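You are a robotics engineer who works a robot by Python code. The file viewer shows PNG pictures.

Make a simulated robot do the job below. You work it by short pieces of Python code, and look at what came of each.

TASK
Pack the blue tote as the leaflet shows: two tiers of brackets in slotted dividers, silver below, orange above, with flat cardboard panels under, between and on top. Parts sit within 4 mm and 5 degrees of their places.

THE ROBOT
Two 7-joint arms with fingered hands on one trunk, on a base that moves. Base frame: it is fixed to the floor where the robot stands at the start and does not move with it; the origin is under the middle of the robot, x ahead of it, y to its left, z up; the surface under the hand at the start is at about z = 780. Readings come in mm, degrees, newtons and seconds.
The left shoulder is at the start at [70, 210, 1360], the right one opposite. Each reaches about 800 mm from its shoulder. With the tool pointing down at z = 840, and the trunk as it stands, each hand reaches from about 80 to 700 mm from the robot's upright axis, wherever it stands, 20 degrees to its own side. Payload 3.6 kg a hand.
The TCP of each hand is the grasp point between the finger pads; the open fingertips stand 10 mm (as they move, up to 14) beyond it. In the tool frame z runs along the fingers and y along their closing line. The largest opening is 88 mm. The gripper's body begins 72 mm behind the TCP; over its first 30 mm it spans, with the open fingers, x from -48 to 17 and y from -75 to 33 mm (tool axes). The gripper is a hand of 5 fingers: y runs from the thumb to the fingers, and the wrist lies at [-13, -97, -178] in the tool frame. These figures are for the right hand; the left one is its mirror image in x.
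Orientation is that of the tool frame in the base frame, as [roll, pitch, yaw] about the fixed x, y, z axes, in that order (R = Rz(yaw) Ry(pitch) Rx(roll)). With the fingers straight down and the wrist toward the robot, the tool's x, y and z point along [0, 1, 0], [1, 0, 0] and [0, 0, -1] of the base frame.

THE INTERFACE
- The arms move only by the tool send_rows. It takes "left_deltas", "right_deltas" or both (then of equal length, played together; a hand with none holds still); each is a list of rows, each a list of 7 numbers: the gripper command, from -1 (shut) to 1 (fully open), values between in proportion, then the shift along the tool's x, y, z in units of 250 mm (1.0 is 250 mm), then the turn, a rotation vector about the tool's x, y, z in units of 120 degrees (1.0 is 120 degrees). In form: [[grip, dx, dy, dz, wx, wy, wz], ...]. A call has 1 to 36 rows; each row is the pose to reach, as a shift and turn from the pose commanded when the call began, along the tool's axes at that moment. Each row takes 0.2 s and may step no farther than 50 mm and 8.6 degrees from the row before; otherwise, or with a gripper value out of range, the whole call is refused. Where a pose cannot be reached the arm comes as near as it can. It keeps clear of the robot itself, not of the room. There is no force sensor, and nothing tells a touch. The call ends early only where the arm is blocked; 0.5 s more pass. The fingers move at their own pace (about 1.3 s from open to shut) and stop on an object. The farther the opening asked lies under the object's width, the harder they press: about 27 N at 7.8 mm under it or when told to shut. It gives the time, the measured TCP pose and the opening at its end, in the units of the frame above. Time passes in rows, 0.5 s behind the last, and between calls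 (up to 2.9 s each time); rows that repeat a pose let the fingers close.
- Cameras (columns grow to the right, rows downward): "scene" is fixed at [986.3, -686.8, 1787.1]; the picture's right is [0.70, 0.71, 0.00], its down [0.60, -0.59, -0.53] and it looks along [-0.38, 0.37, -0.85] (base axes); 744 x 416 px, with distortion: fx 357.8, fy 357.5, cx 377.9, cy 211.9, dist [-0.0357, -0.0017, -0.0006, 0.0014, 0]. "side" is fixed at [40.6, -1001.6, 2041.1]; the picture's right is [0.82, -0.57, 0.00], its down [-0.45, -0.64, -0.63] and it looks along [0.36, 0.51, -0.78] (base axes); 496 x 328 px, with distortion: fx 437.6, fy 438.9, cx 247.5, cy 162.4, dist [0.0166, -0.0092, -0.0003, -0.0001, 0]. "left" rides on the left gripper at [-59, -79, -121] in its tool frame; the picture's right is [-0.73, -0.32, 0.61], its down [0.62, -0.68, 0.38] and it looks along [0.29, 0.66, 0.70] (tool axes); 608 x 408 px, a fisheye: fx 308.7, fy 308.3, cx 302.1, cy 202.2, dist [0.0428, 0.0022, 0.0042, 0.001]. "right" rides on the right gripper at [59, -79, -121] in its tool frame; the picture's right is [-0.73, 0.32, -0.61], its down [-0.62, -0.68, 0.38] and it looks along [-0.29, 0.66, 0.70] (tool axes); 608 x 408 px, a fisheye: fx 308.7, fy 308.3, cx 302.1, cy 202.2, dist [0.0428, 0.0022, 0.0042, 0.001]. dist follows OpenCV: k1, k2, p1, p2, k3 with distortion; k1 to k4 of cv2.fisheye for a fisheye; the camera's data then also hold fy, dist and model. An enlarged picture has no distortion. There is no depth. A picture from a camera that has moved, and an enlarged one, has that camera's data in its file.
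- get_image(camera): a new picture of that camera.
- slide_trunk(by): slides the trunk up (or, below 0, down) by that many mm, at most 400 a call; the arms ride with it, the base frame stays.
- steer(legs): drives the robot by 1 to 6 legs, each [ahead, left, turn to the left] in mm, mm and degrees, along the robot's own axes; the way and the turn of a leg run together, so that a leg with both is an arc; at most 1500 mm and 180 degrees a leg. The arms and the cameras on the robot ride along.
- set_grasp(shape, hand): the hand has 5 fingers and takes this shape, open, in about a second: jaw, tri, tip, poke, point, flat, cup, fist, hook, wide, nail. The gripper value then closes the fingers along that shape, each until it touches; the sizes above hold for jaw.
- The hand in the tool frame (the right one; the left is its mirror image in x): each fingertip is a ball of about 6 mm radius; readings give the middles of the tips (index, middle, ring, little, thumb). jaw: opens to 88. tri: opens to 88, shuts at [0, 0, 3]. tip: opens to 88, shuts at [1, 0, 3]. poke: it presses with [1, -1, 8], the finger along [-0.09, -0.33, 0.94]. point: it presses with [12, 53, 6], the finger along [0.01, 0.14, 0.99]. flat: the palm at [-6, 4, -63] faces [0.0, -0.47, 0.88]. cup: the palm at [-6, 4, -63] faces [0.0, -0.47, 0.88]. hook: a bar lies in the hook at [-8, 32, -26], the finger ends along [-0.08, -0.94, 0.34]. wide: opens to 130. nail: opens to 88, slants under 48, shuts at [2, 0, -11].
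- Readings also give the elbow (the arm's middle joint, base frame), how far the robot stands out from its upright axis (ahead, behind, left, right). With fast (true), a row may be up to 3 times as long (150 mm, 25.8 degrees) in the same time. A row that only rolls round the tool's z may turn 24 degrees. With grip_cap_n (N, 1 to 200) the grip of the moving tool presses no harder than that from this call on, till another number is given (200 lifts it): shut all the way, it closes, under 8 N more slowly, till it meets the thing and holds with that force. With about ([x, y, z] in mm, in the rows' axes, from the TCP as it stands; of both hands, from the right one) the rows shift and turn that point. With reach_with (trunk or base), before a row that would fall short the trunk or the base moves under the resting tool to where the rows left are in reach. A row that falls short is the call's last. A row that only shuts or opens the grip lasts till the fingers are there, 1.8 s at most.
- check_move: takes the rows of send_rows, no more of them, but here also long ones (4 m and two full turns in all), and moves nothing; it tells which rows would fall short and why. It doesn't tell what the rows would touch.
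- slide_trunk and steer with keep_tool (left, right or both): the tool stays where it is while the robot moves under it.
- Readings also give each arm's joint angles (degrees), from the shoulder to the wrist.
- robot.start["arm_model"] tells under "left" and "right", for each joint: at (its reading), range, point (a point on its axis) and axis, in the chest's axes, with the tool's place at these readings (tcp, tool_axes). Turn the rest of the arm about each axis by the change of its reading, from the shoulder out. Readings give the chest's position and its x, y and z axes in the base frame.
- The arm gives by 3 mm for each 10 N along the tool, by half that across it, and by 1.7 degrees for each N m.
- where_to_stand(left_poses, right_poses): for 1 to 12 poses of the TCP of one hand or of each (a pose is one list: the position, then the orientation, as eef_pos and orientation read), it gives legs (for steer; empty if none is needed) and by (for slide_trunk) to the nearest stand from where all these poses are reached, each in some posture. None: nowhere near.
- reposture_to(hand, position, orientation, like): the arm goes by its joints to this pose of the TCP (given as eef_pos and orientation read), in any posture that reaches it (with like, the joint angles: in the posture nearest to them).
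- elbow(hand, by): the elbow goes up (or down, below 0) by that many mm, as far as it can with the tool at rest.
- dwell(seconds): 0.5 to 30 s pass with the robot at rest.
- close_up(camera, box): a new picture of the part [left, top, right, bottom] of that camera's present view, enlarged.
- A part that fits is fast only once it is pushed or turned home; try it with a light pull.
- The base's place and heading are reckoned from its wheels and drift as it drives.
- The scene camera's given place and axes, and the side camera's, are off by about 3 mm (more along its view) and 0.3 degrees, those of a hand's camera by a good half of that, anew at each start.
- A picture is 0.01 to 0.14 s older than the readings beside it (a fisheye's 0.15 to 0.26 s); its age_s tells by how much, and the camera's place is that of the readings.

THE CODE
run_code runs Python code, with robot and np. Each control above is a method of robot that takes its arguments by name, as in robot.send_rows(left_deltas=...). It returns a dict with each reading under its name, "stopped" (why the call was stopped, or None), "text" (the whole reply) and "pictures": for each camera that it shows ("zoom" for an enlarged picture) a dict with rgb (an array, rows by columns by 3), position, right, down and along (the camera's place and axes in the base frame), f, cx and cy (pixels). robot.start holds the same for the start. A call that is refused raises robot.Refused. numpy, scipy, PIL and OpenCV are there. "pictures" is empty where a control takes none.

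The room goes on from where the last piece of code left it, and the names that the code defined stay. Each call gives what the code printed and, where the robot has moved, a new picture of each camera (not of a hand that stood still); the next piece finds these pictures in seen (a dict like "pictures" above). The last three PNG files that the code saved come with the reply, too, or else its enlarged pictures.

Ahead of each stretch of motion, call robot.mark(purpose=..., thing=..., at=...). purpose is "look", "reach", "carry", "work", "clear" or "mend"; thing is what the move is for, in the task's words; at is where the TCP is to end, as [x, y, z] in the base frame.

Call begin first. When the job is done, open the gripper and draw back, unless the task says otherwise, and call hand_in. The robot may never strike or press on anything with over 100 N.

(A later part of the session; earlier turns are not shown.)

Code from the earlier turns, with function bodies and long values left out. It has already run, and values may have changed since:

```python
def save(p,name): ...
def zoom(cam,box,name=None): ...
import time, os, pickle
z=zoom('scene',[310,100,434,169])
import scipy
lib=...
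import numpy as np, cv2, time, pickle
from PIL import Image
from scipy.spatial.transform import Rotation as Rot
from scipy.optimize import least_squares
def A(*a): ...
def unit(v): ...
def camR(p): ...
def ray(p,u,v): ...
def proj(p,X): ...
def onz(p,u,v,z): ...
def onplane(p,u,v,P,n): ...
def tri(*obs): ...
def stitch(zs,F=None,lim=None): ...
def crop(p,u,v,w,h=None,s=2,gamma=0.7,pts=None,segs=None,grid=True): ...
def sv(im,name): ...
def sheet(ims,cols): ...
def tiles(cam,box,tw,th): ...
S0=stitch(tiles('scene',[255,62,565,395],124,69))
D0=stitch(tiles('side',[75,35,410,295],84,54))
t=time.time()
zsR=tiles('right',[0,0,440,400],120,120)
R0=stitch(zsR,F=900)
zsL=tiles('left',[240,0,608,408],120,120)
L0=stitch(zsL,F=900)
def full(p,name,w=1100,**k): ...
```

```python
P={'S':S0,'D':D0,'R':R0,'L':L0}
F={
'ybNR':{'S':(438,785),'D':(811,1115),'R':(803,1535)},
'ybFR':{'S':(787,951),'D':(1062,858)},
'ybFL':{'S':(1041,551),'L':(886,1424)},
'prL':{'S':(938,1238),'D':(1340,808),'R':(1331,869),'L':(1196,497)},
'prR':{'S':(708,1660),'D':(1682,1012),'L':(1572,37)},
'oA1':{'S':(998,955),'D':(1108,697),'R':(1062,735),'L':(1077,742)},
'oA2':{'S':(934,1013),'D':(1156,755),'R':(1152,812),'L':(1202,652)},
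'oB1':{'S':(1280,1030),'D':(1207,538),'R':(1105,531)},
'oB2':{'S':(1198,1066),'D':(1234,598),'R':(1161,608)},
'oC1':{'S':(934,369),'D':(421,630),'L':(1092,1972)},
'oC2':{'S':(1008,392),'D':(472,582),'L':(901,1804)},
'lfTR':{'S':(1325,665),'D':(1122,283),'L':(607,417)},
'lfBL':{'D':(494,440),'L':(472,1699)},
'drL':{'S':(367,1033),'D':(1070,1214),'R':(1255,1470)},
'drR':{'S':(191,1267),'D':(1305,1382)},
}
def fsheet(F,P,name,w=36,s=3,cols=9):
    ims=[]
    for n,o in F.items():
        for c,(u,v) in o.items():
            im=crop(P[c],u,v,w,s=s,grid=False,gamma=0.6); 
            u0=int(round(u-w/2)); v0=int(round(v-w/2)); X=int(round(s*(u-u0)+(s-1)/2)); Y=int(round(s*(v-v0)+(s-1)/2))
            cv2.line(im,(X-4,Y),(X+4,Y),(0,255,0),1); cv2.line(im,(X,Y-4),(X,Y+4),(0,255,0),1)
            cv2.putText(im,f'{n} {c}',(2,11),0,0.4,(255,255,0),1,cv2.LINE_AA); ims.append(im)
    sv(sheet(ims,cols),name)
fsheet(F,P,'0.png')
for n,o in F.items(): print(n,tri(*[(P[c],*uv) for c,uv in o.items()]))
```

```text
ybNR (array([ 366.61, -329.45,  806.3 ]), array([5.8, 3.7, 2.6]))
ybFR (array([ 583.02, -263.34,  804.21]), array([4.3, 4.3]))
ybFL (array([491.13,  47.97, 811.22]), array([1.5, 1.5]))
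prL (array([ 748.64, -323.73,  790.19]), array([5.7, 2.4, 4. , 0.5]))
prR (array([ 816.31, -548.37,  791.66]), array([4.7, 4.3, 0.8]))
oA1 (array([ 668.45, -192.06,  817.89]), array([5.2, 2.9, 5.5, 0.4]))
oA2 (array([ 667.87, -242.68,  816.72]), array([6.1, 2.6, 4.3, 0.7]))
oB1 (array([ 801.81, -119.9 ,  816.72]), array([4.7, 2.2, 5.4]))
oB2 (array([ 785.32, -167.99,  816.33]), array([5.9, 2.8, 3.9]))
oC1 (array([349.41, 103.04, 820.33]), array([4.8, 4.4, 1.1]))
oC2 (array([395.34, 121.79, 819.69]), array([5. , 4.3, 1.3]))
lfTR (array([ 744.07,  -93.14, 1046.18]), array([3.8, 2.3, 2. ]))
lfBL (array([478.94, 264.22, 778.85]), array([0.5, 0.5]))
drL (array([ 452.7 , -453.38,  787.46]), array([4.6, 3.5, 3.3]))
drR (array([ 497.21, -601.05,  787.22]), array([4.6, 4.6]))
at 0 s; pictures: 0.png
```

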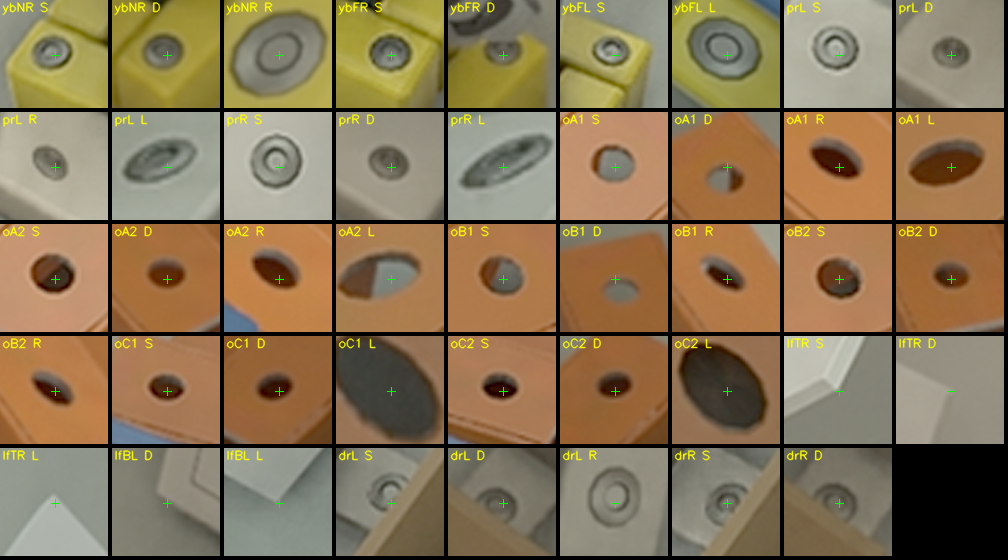

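```python
F={
'ybNR':{'S':(437,784.3),'D':(809.7,1113.3),'R':(802.7,1534)},
'ybFR':{'S':(786.3,949.7),'D':(1062,856)},
'ybFL':{'S':(1038.7,549),'L':(885,1421.3)},
'prL':{'S':(936.7,1236),'D':(1340,807),'R':(1329.3,867.3),'L':(1193.3,494.7)},
'prR':{'S':(707,1658),'D':(1681,1010.3),'L':(1573,35)},
'oA1':{'S':(997.3,953.7),'D':(1107.3,701),'R':(1061,732.3),'L':(1075.7,740.3)},
'oA2':{'S':(933,1011),'D':(1155.7,752.7),'R':(1150.7,808.7),'L':(1198.3,651)},
'oB1':{'S':(1279.3,1028.7),'D':(1208.7,541.7),'R':(1103.3,529.3)},
'oB2':{'S':(1197.7,1065.3),'D':(1234,596.7),'R':(1160.3,606.7)},
'oC1':{'S':(933.3,367.7),'D':(419.7,628.3),'L':(1090.3,1970.7)},
'oC2':{'S':(1007,390.3),'D':(471.7,580),'L':(899.7,1802.3)},
'drL':{'S':(366,1029.3),'D':(1068,1214.3),'R':(1254.7,1467.3)},
'drR':{'S':(190.7,1267),'D':(1304,1381.7)},
}
def corr(p,c):
    R=camR(p); q=dict(p); q['position']=p['position']+R@c[:3]; R2=R@Rot.from_rotvec(np.radians(c[3:])).as_matrix()
    q['right'],q['down'],q['along']=R2[:,0],R2[:,1],R2[:,2]; return q
RAW=dict(P)
names=list(F); cams='SDRL'
sig={'S':A(3,3,6,.3,.3,.3),'D':A(3,3,6,.3,.3,.3),'R':A(1.8,1.8,3,.2,.2,.2),'L':A(1.8,1.8,3,.2,.2,.2)}
X0=np.array([tri(*[(RAW[c],*uv) for c,uv in F[n].items()])[0] for n in names])
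def resid(x):
    C={c:corr(RAW[c],x[6*i:6*i+6]) for i,c in enumerate(cams)}; X=x[24:].reshape(-1,3); r=[]
    for i,c in enumerate(cams): r+=list(x[6*i:6*i+6]/sig[c])
    for n,Xi in zip(names,X):
        for c,uv in F[n].items(): r+=list((proj(C[c],Xi)-uv)/0.5)
    g=lambda n:X[names.index(n)][2]
    for grp in (['oA1','oA2','oB1','oB2','oC1','oC2'],['ybNR','ybFR','ybFL'],['prL','prR'],['drL','drR']):
        m=np.mean([g(n) for n in grp]); r+=[(g(n)-m)/0.15 for n in grp]
    return np.array(r)
s=least_squares(resid,np.r_[np.zeros(24),X0.ravel()])
CC={c:s.x[6*i:6*i+6] for i,c in enumerate(cams)}; print(CC); X=dict(zip(names,s.x[24:].reshape(-1,3)))
for n in names: print(n,X[n],[np.round(proj(corr(RAW[c],CC[c]),X[n])-uv,1) for c,uv in F[n].items()])
cov=np.linalg.inv(s.jac.T@s.jac); print(np.sqrt(np.diag(cov))[24:].reshape(-1,3)[:4])
P={c:corr(RAW[c],CC[c]) for c in cams}
r=robot.get_image(camera='side'); 
z=zoom('side',[0,100,260,328]); sv(crop(z,248,162,496,324,s=2,grid=False),'0.png')
z=zoom('scene',[200,0,420,220]); sv(crop(z,372,208,744,417,s=1.3,grid=False),'1.png')
```

```text
{'S': array([-1.38,  1.1 , -3.08, -0.33, -0.08,  0.01]), 'D': array([-1.49,  1.19, -0.46,  0.01,  0.02, -0.02]), 'R': array([-0.1 , -1.72, -0.53,  0.04,  0.04,  0.09]), 'L': array([ 0.8 ,  0.13, -0.07, -0.29, -0.04, -0.03])}
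ybNR [ 366.92 -330.05  800.97] [array([-0.2, -0.1]), array([0.2, 0.1]), array([-0.1, -0.1])]
ybFR [ 583.66 -265.49  800.97] [array([-0.1,  0.1]), array([-0.1, -0.1])]
ybFL [490.4   46.96 800.97] [array([0.7, 0. ]), array([0.3, 0.1])]
prL [ 750.71 -324.23  787.42] [array([ 0.1, -0.3]), array([0.3, 0. ]), array([0. , 0.1]), array([0., 0.])]
prR [ 818.11 -550.43  787.46] [array([0.1, 0.1]), array([ 0. , -0.1]), array([0.2, 0.2])]
oA1 [ 669.62 -192.71  814.51] [array([-0.3, -0. ]), array([ 0., -0.]), array([0., 0.]), array([-0.2,  0. ])]
oA2 [ 669.46 -242.69  814.49] [array([-0.1, -0. ]), array([-0.1,  0.3]), array([-0.1,  0. ]), array([-0.2, -0.3])]
oB1 [ 803.16 -121.22  814.44] [array([-0.1, -0.2]), array([-0.,  0.]), array([ 0.3, -0.2])]
oB2 [ 787.19 -168.6   814.53] [array([-0. ,  0.2]), array([ 0. , -0.2]), array([-0.2,  0.2])]
oC1 [347.86 103.47 814.51] [array([ 0.1, -0. ]), array([-0.3,  0.2]), array([-0. , -0.1])]
oC2 [394.44 121.97 814.48] [array([-0.3,  0.1]), array([ 0.3, -0.3]), array([-0.1,  0.1])]
drL [ 453.26 -454.75  783.5 ] [array([ 0.3, -0. ]), array([-0.2,  0.3]), array([0.2, 0. ])]
drR [ 497.62 -604.4   783.48] [array([-0.2,  0.2]), array([-0.2, -0.2])]
[[1.53 1.33 2.21]
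 [1.67 1.35 2.21]
 [1.72 1.62 2.21]
 [1.94 1.44 2.27]]
at 0 s; pictures: 0.png, 1.png
```

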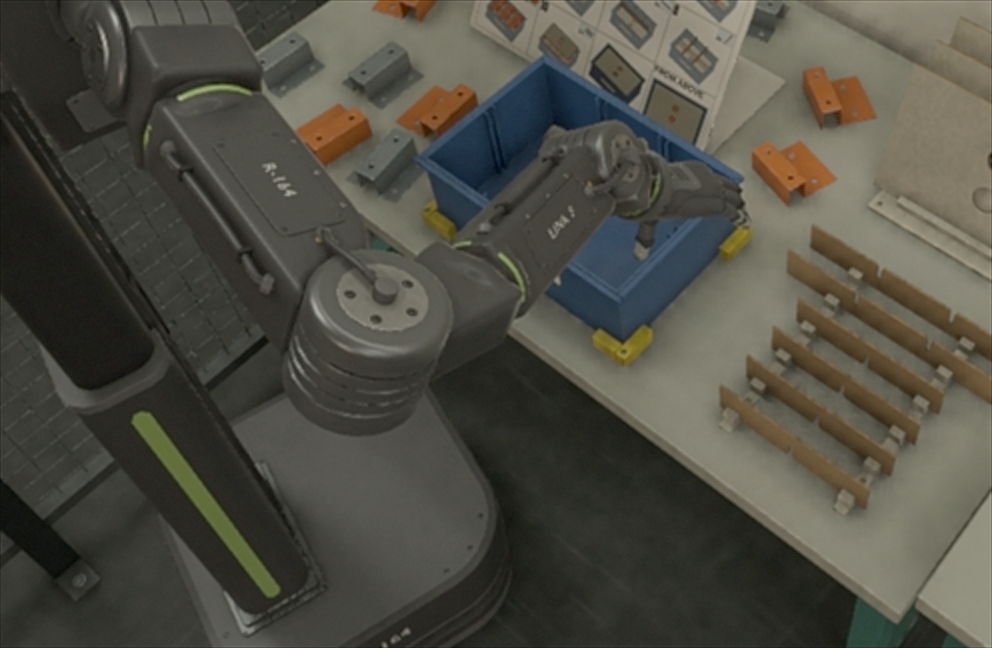

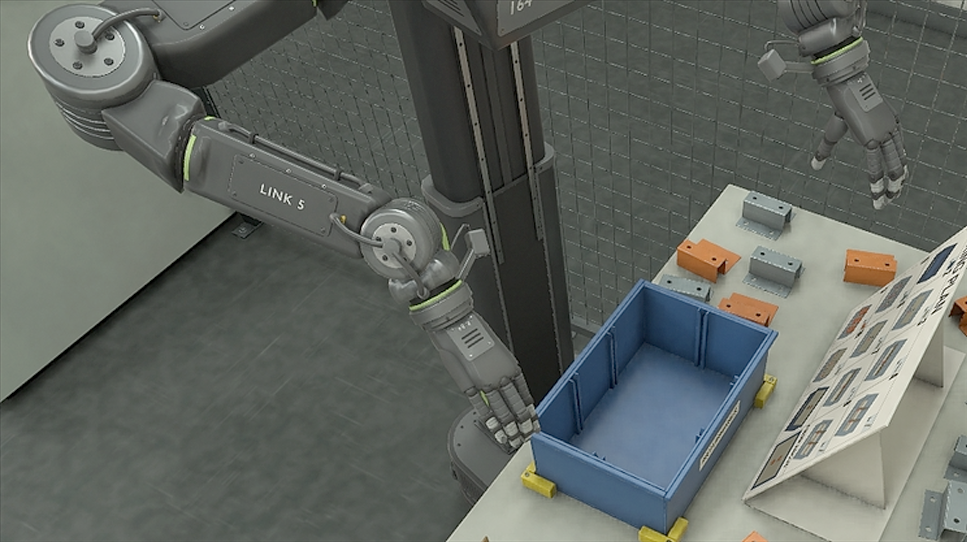

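```python
lib2=r'''
TH=np.radians(16.6); TO=A(428.66,-141.55,0)
TR=Rot.from_euler('z',TH).as_matrix()
def W(a,b=None,z=None):
    v=np.asarray(a,float) if b is None else A(a,b,z); return v@TR.T+TO
def T(x): return (np.asarray(x,float)-TO)@TR
def inT(p):
    q=dict(p); q['position']=T(p['position'])
    for k in ('right','down','along'): q[k]=np.asarray(p[k])@TR
    return q
def rect(p,O,ex,ey,xr,yr,s=2,gamma=0.7,grid=10,segs=None,pts=None):
    """picture of the plane O+x*ex+y*ey; x to the right, y up (xr, yr may run backwards)"""
    O,ex,ey=[np.asarray(v,float) for v in (O,ex,ey)]
    nx=int(abs(xr[1]-xr[0])*s)+1; ny=int(abs(yr[1]-yr[0])*s)+1
    xs=xr[0]+np.sign(xr[1]-xr[0])*np.arange(nx)/s; ys=yr[1]-np.sign(yr[1]-yr[0])*np.arange(ny)/s
    X=O+xs[None,:,None]*ex+ys[:,None,None]*ey; uv=proj(p,X).astype(np.float32)
    im=cv2.remap(p['rgb'],uv[...,0],uv[...,1],cv2.INTER_CUBIC); im=(255*(im/255.)**gamma).astype(np.uint8).copy()
    px=lambda x:(x-xr[0])*np.sign(xr[1]-xr[0])*s; py=lambda y:(yr[1]-y)*np.sign(yr[1]-yr[0])*s
    n=np.cross(ex,ey)
    def f(Q):
        Q=np.asarray(Q,float); d=Q-p['position']; Q=p['position']+d*np.dot(O-p['position'],n)/np.dot(d,n)
        return (int(round(16*px((Q-O)@ex))),int(round(16*py((Q-O)@ey))))
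    for sg in (segs or []): cv2.line(im,f(sg[0]),f(sg[1]),sg[2] if len(sg)>2 else (255,0,0),1,cv2.LINE_AA,4)
    for q in (pts if pts is not None else []): cv2.circle(im,f(q),40,(0,255,0),1,cv2.LINE_AA,4)
    if grid:
        gx=np.arange(np.ceil(min(xr)/grid),np.floor(max(xr)/grid)+1)*grid; gy=np.arange(np.ceil(min(yr)/grid),np.floor(max(yr)/grid)+1)*grid
        k=max(1,int(np.ceil(34/(grid*s))))
        for x in gx:
            if round(x/grid)%k==0: cv2.putText(im,'%g'%x,(int(px(x))-12,11),0,0.35,(255,255,0),1,cv2.LINE_AA)
            for y in gy:
                U,V=int(round(px(x))),int(round(py(y))); im[V:V+1,max(U-1,0):U+2]=(255,255,0); im[max(V-1,0):V+2,U:U+1]=(255,255,0)
        for y in gy:
            if round(y/grid)%k==0: cv2.putText(im,'%g'%y,(2,int(py(y))+4),0,0.35,(255,255,0),1,cv2.LINE_AA)
    return im
def top(p,z,ar,br,s=2,**k):
    """from above, as the robot sees it: a up, b to the left"""
    return rect(p,A(0,0,z),A(0,1,0),A(1,0,0),(max(br),min(br)),(min(ar),max(ar)),s,**k)
'''
open('lib2.py','w').write(lib2); exec(lib2)
Q={c:inT(P[c]) for c in P}
for n in names: print(n,T(X[n]))
for c in Q: print(c,Q[c]['position'])
# tote rim corners
print(tri((Q['S'],722,306),(Q['D'],378,715)))
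print(tri((Q['S'],1056,437),(Q['D'],645,500),(Q['L'],863,1387)))
print(tri((Q['S'],779,838),(Q['D'],1062,757),(Q['R'],1145,828)))
print(tri((Q['S'],441,690),(Q['D'],804,1000),(Q['R'],842,1505)))
```

```text
ybNR [-113.02 -163.01  800.97]
ybFR [ 113.13 -163.05  800.97]
ybFL [113.03 163.01 800.97]
prL [ 256.44 -267.07  787.42]
prR [ 256.41 -503.1   787.46]
oA1 [ 216.3  -117.87  814.51]
oA2 [ 201.87 -165.72  814.49]
oB1 [364.7  -87.5  814.44]
oB2 [ 335.86 -128.35  814.53]
oC1 [ -7.43 257.89 814.51]
oC2 [ 42.49 262.32 814.48]
drL [ -65.9  -307.17  783.5 ]
drR [ -66.14 -463.26  783.48]
S [ 378.66 -684.76 1789.12]
D [-619.47 -712.94 2040.72]
R [-126.08 -144.77 1165.07]
L [  57.58  183.52 1243.61]
(array([-108.93,  162.76,  896.98]), array([0.3, 0.3]))
(array([111.19, 162.75, 896.12]), array([0.3, 0.3, 0.4]))
(array([ 107.59, -163.09,  903.96]), array([1.3, 2.8, 2. ]))
(array([-103.72, -159.79,  894.2 ]), array([4.8, 3.7, 6.8]))
at 0 s; pictures: none, as the robot has not moved
```

```python
sv(top(Q['S'],897,(-125,125),(-175,175),s=3.2),'0.png')
sv(top(Q['R'],897,(-125,125),(-175,60),s=3.6),'1.png')
sv(top(Q['S'],783,(-125,125),(-175,175),s=3.2),'2.png')
```

```text
at 0 s; pictures: 0.png, 1.png, 2.png
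```

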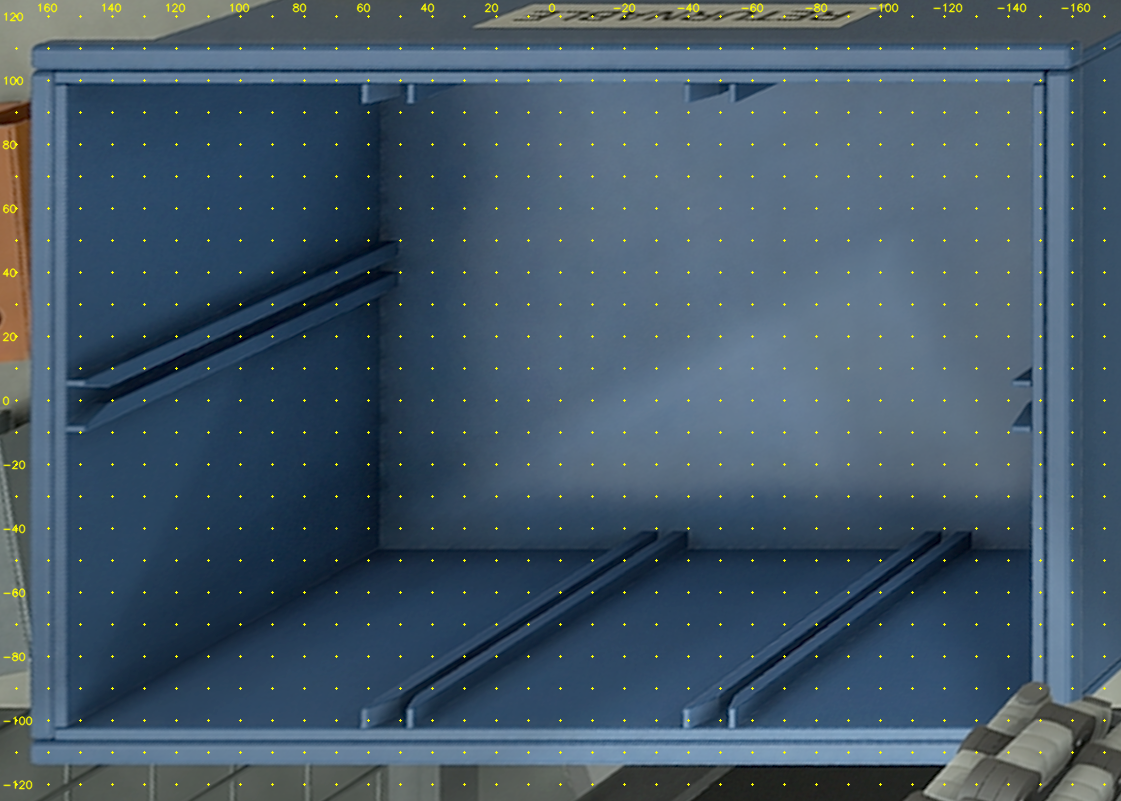

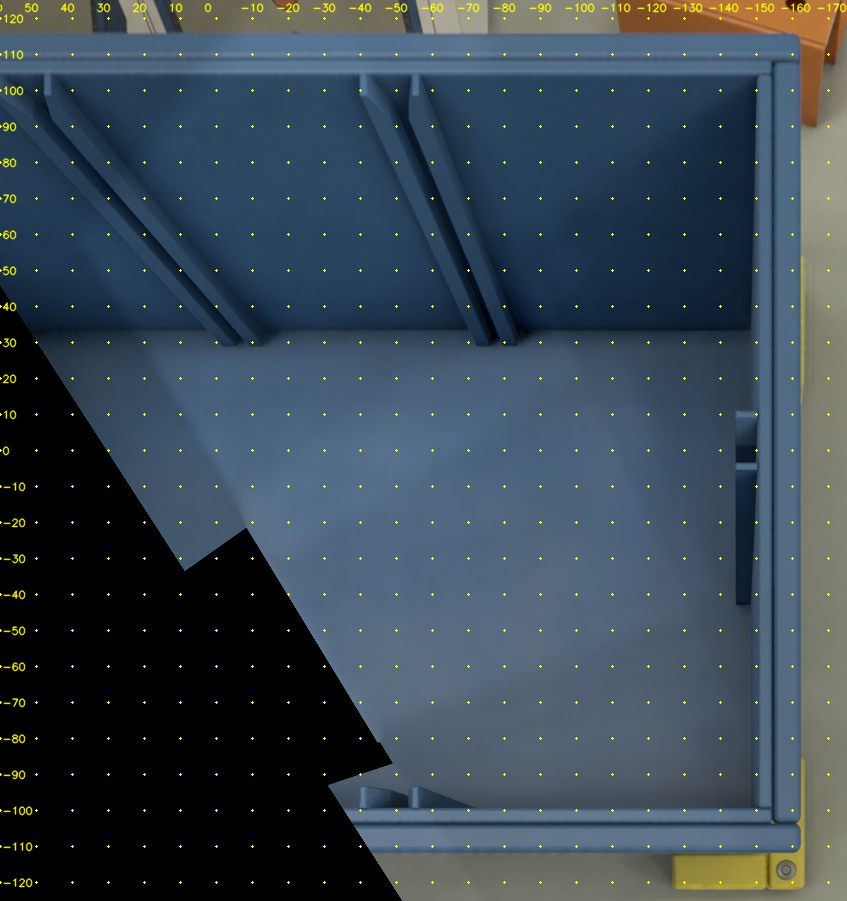

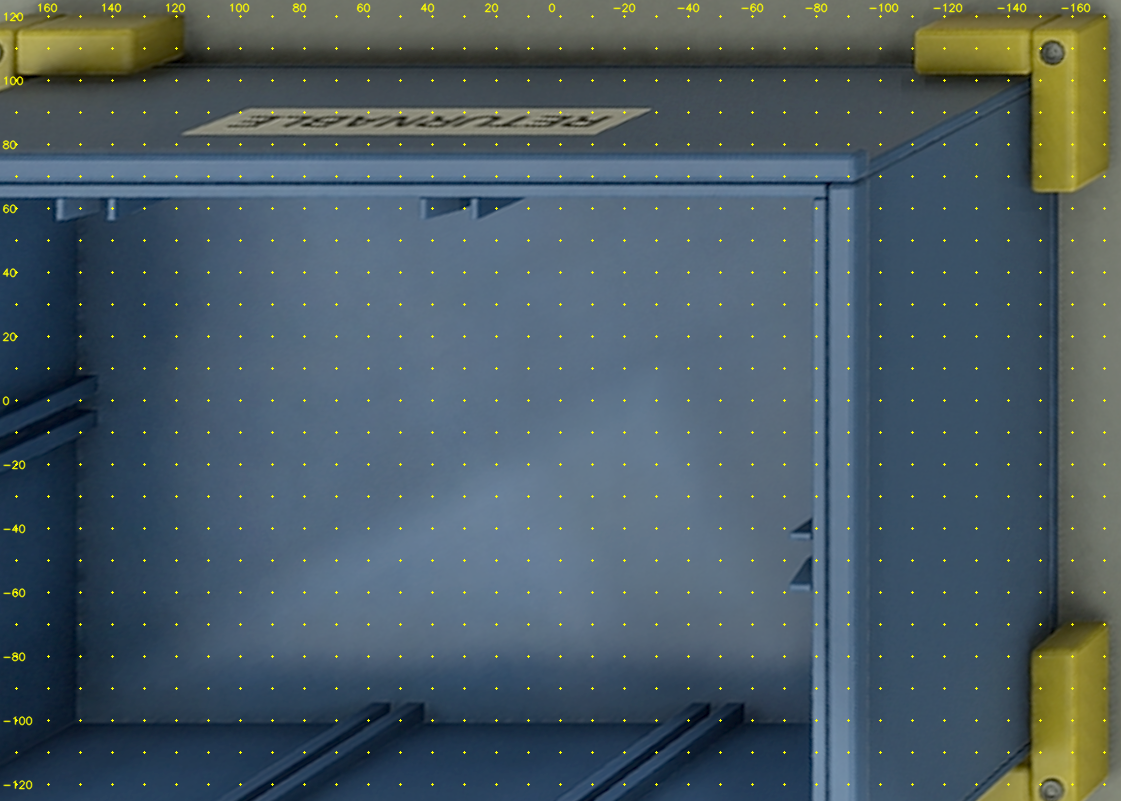

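```python
G={
'p1TL':{'S':(1160,1112),'D':(1416,517),'R':(1499,533),'L':(953,172)},
'p1TR':{'S':(858,1718),'D':(1861,756),'R':(1846,840)},
'p1BR':{'S':(722,1732),'D':(1738,1005)},
'p1BL':{'D':(1325,773),'R':(1306,826),'L':(1106,536)},
'p2TL':{'S':(1262,1163),'D':(1459,470),'R':(1508,486)},
'p2TR':{'S':(975,1787),'D':(1899,699),'R':(1840,790)},
'p3TL':{'S':(1378,1218),'D':(1508,422),'R':(1514,442)},
'p3TR':{'S':(1108,1863),'D':(1945,644),'R':(1830,742)},
}
fsheet(G,Q,'0.png',w=40,s=4,cols=6)
for n,o in G.items(): print(n,tri(*[(Q[c],*uv) for c,uv in o.items()]))
```

```text
p1TL (array([ 336.68, -244.16,  962.88]), array([1.9, 0.8, 2.3, 1.8]))
p1TR (array([ 336.07, -527.46,  962.78]), array([1.6, 0.3, 1.6]))
p1BR (array([ 278.23, -527.67,  789.97]), array([0.4, 0.4]))
p1BL (array([ 275.55, -245.05,  786.73]), array([2.2, 1.9, 1.4]))
p2TL (array([ 383.53, -244.78,  964.52]), array([1.1, 1.1, 1. ]))
p2TR (array([ 383.78, -527.17,  964.21]), array([1.8, 2. , 2.3]))
p3TL (array([ 436.08, -244.62,  963.46]), array([0.9, 0.6, 0.4]))
p3TR (array([ 436.74, -527.78,  962.95]), array([1.7, 1. , 2.4]))
at 0 s; pictures: 0.png
```

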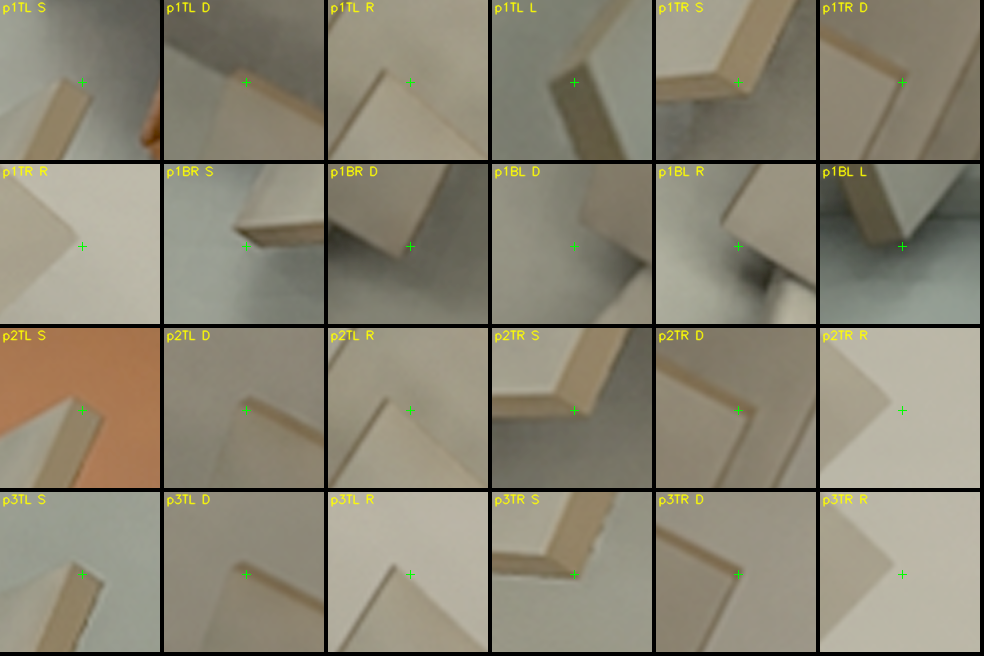

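```python
G={
'p1TL':{'S':(1155.3,1111.3),'D':(1412.3,515.8),'R':(1492.8,530.3),'L':(955.8,167)},
'p1TLb':{'S':(1162.8,1115.8),'L':(946.8,172)},
'p1TR':{'S':(852.5,1715.5),'D':(1860.8,755.3),'R':(1844.5,837.5)},
'p1BR':{'S':(719,1727.8),'D':(1735.5,1008)},
'p1BL':{'D':(1326.5,766.8),'R':(1302.8,820.5),'L':(1106.3,534.3)},
'p2TL':{'S':(1260.3,1159.8),'D':(1458,468.3),'R':(1502.3,483.5)},
'p2TR':{'S':(969.8,1783),'D':(1902.3,700.5),'R':(1837.3,787.8)},
'p3TL':{'S':(1375.8,1215.3),'D':(1505,420.8),'R':(1510.5,440.3)},
'p3TR':{'S':(1100.8,1858.5),'D':(1944.3,644.3),'R':(1828,739.5)},
}
GX={}
for n,o in G.items(): GX[n],e=tri(*[(Q[c],*uv) for c,uv in o.items()]); print(n,GX[n],e)
up=unit(GX['p1TL']+GX['p1TR']-GX['p1BL']-GX['p1BR']); print(up,np.degrees(np.arcsin(up[0])),np.linalg.norm(GX['p1TL']-GX['p1BL']),np.linalg.norm(GX['p1TR']-GX['p1BR']))
pc1=np.mean([GX[k] for k in ('p1TL','p1TR','p1BL','p1BR')],0); print(pc1)
sv(rect(Q['D'],pc1,A(0,1,0),up,(160,-160),(-125,110),s=3),'0.png')
sv(rect(Q['R'],pc1,A(0,1,0),up,(60,-60),(-60,60),s=6,grid=5),'1.png')
sv(rect(Q['L'],A(0,-244,0),A(1,0,0),A(0,0,1),(230,480),(760,980),s=3.5),'2.png')
```

```text
p1TL [ 335.17 -242.85  963.37] [0.2 0.2 0.3 0.2]
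p1TLb [ 338.6  -242.74  962.21] [0. 0.]
p1TR [ 335.38 -526.81  963.3 ] [0.3 0.3 0.3]
p1BR [ 276.11 -527.04  789.2 ] [0. 0.]
p1BL [ 276.26 -243.28  789.25] [0.3 0.5 0.3]
p2TL [ 383.39 -242.88  963.93] [0.2 0.3 0.2]
p2TR [ 383.44 -526.99  963.91] [0.2 0.3 0.2]
p3TL [ 435.3  -242.95  963.19] [0.2 0.2 0.1]
p3TR [ 435.48 -526.79  963.2 ] [0.1 0.4 0.4]
[0.32 0.   0.95] 18.746601086813527 183.8178290339895 183.91748055148352
[ 305.73 -384.99  876.28]
at 0 s; pictures: 0.png, 1.png, 2.png
```

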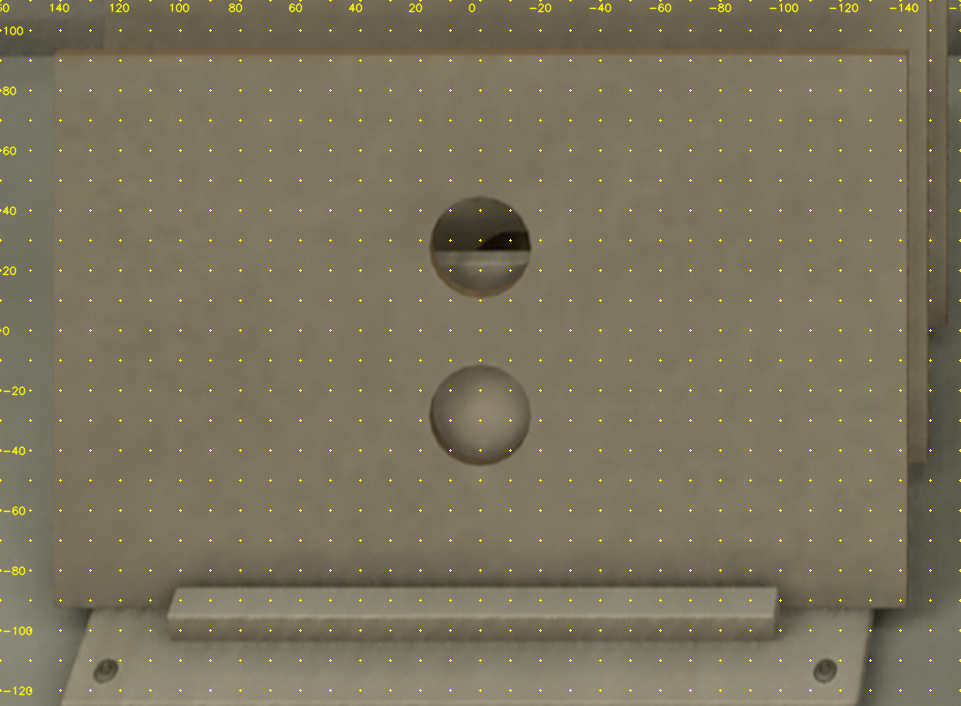

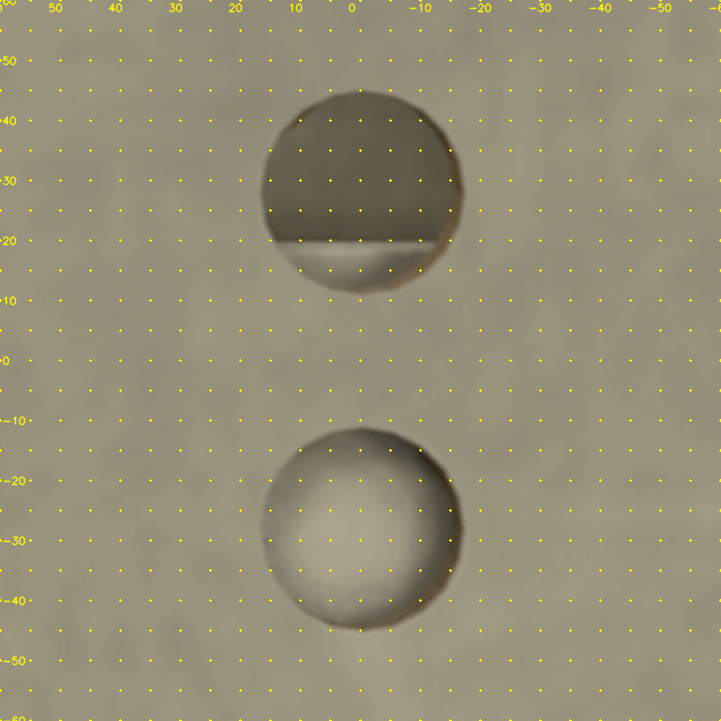

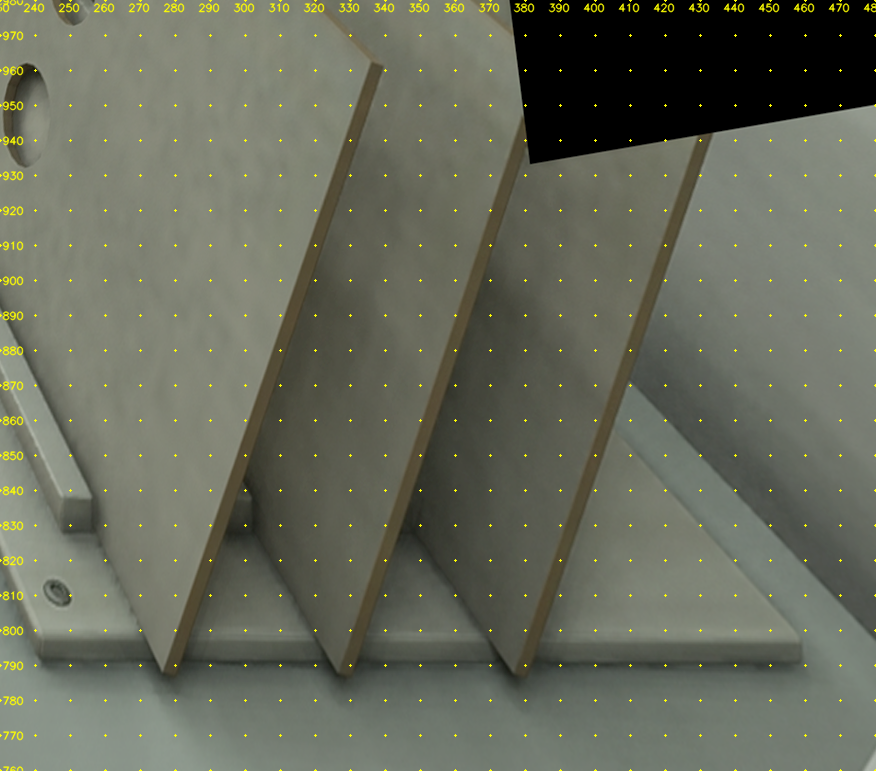

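```python
def brk(p,h1,h2,z,s=6,r=55):
    c=(h1+h2)/2; e=unit(h1-h2); e[2]=0; l=A(-e[1],e[0],0); 
    return rect(p,A(c[0],c[1],z),l,e,(r+25,-r-25),(-r,r),s=s,grid=10)
h1,h2=T(X['oA1']),T(X['oA2'])
sv(sheet([brk(Q['S'],h1,h2,814.5,s=4),brk(Q['S'],h1,h2,782.5,s=4),brk(Q['L'],T(X['oC2']),T(X['oC1']),814.5,s=4),brk(Q['L'],T(X['oC2']),T(X['oC1']),782.5,s=4)],2),'0.png')
sv(top(Q['S'],814.5,(300,560),(-40,330),s=3),'1.png')
sv(top(Q['S'],814.5,(-170,210),(170,500),s=2.6),'2.png')
```

```text
at 0 s; pictures: 0.png, 1.png, 2.png
```

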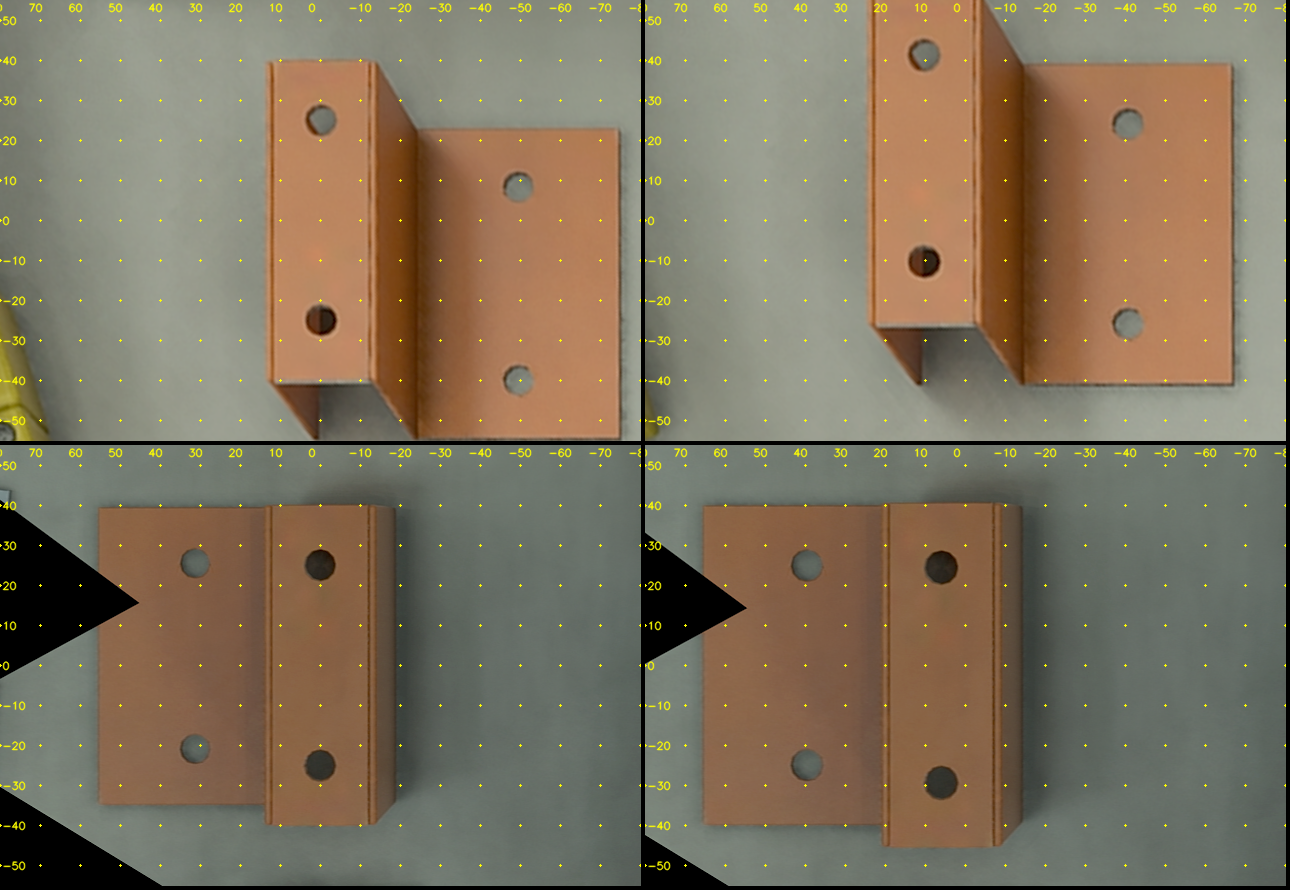

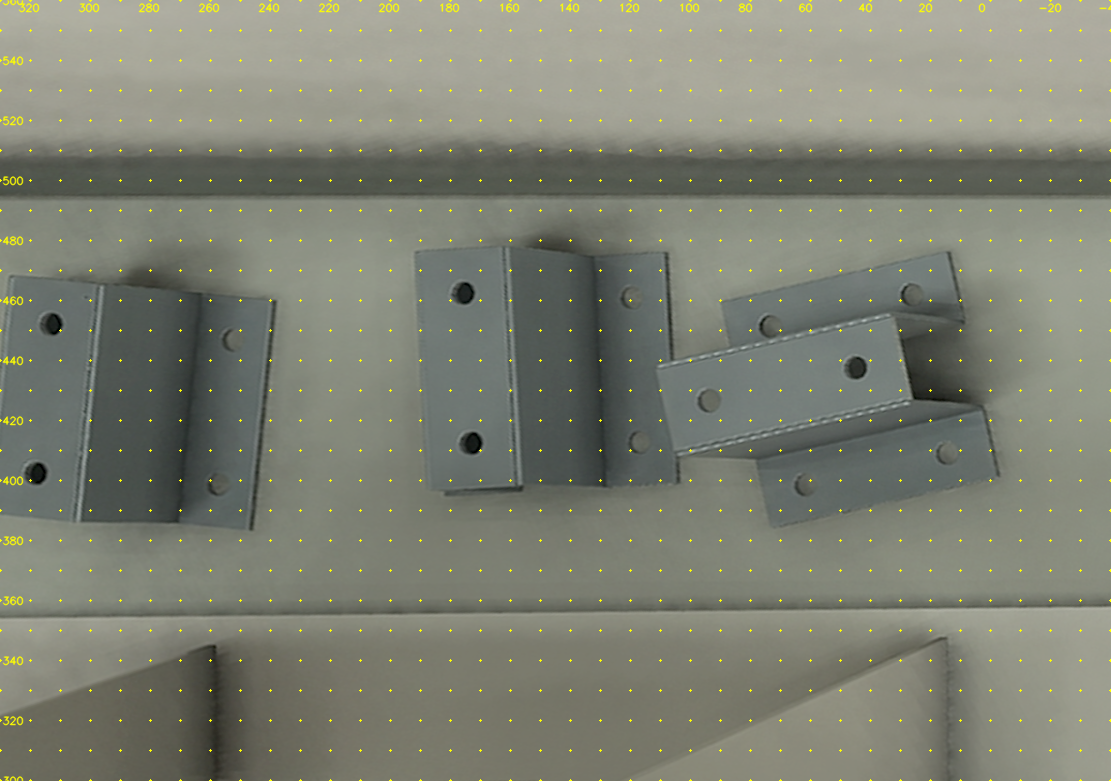

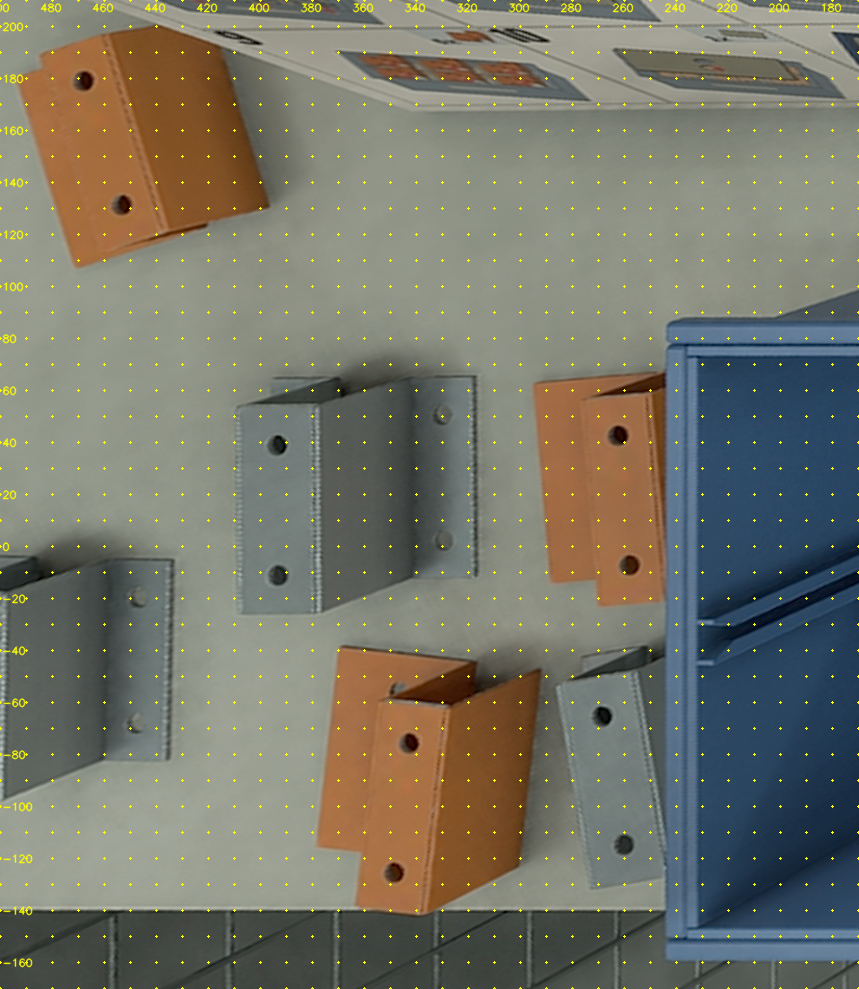

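```python
G={
's1TL':{'S':(339,938),'D':(1011,1182),'R':(1232,1520)},
's1TR':{'S':(105,1243),'D':(1319,1403),'R':(1641,1596)},
's1BR':{'S':(129,1280),'D':(1311,1440)},
's2TL':{'S':(414,977),'D':(1066,1120),'R':(1275,1375)},
's2TR':{'S':(185,1287),'D':(1371,1335)},
's3TL':{'S':(492,1016),'D':(1119,1060),'R':(1297,1258)},
's3TR':{'S':(267,1333),'D':(1423,1267)},
's4TL':{'S':(572,1055),'D':(1170,1004),'R':(1314,1158)},
's4TR':{'S':(350,1379),'D':(1474,1205)},
'l1TL':{'S':(702,1021),'D':(1150,902),'R':(1248,1022)},
'l1TR':{'S':(374,1528),'D':(1599,1197)},
'l2TL':{'S':(783,1060),'D':(1201,849),'R':(1272,942)},
'l2TR':{'S':(463,1577),'D':(1650,1133)},
'l2BR':{'S':(476,1607),'D':(1640,1171)},
}
fsheet(G,Q,'0.png',w=36,s=4,cols=7)
for n,o in G.items(): print(n,tri(*[(Q[c],*uv) for c,uv in o.items()]))
r=robot.check_move(right_deltas=[[1,0,0.4,0,0,0,0],[1,0,2,0,0,0,0]]); print(r)
```

```text
s1TL (array([ -90.03, -285.3 ,  827.41]), array([0.2, 1.4, 1.3]))
s1TR (array([ -90.58, -484.57,  830.11]), array([1.5, 0.8, 1. ]))
s1BR (array([ -89.74, -483.9 ,  782.07]), array([0.3, 0.3]))
s2TL (array([ -41.02, -286.7 ,  830.1 ]), array([0.3, 0.9, 0.9]))
s2TR (array([ -42.93, -483.31,  827.23]), array([0.8, 0.8]))
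s3TL (array([   6.92, -285.68,  828.87]), array([0.8, 0.4, 0.7]))
s3TR (array([   5.47, -483.23,  828.02]), array([0.8, 0.8]))
s4TL (array([  54.48, -284.34,  826.47]), array([0.8, 0.5, 0.8]))
s4TR (array([  52.82, -483.62,  827.99]), array([1.7, 1.7]))
l1TL (array([ 102.73, -236.23,  829.68]), array([0.6, 1.2, 0.7]))
l1TR (array([ 100.59, -533.53,  823.34]), array([0.1, 0.1]))
l2TL (array([ 150.55, -236.33,  829.99]), array([0.2, 0.2, 0.1]))
l2TR (array([ 148.94, -534.36,  827.77]), array([1.4, 1.4]))
l2BR (array([ 151.45, -536.04,  785.1 ]), array([1.3, 1.3]))
{'stopped': None, 'text': 'right hand would fall short: row 2 (row 2: the arm is stretched; short by 204.0 mm and 0.0 degrees; no clear posture reaches the last pose from here; it does with the base 300.0 mm ahead and 0.0 to the left; with reach_with the robot looks for a place from which the rows are in reach)\nright fingertips at the last pose, as now bent (base frame): [[974.0, -371.0, 1044.0], [975.0, -385.0, 1043.0], [975.0, -399.0, 1046.0], [973.0, -412.0, 1062.0], [875.0, -376.0, 1045.0]]', 'right hand would fall short': 'row 2 (row 2: the arm is stretched; short by 204.0 mm and 0.0 degrees; no clear posture reaches the last pose from here; it does with the base 300.0 mm ahead and 0.0 to the left; with reach_with the robot looks for a place from which the rows are in reach)', 'right fingertips at the last pose, as now bent (base frame)': [[974.0, -371.0, 1044.0], [975.0, -385.0, 1043.0], [975.0, -399.0, 1046.0], [973.0, -412.0, 1062.0], [875.0, -376.0, 1045.0]], 'pictures': {}}
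at 0 s; pictures: scene, side, 0.png
```

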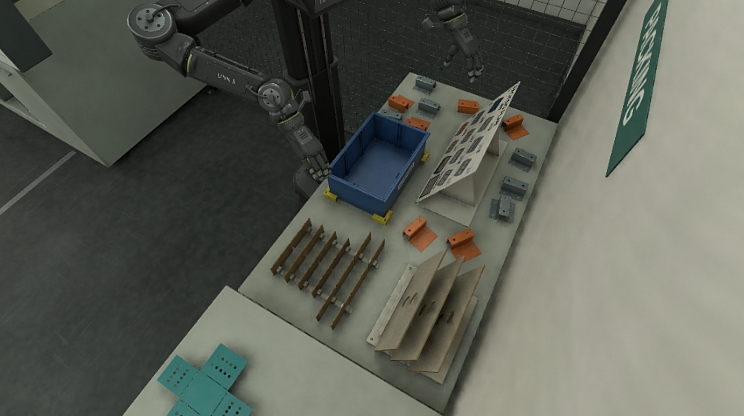

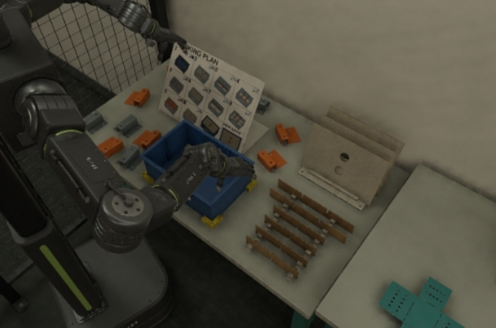

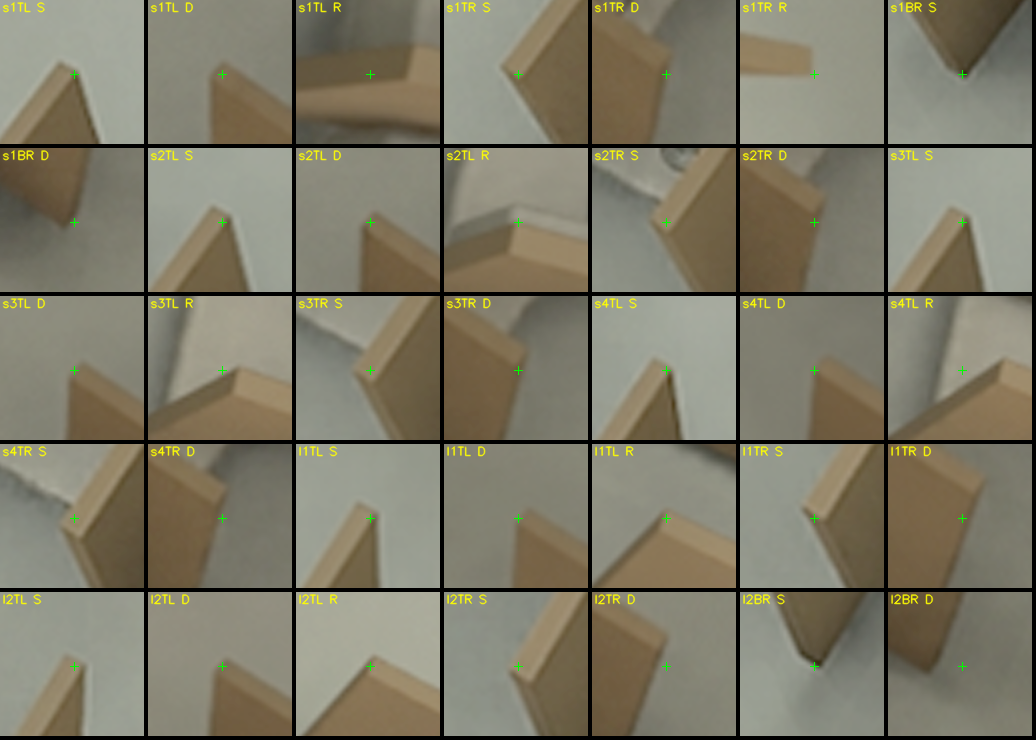

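```python
sv(sheet([top(Q['S'],830.5,(-110,170),(-550,-220),s=2),top(Q['D'],830.5,(-110,170),(-550,-220),s=2)],2),'0.png')
sv(sheet([rect(Q['D'],A(149,0,0),A(0,1,0),A(0,0,1),(-220,-550),(770,845),s=3.6),rect(Q['R'],A(149,0,0),A(0,1,0),A(0,0,1),(-220,-385),(770,845),s=7,grid=5),rect(Q['R'],A(52.5,0,0),A(0,1,0),A(0,0,1),(-270,-435),(770,845),s=7,grid=5)],1),'1.png')
```

```text
at 0 s; pictures: 0.png, 1.png
```

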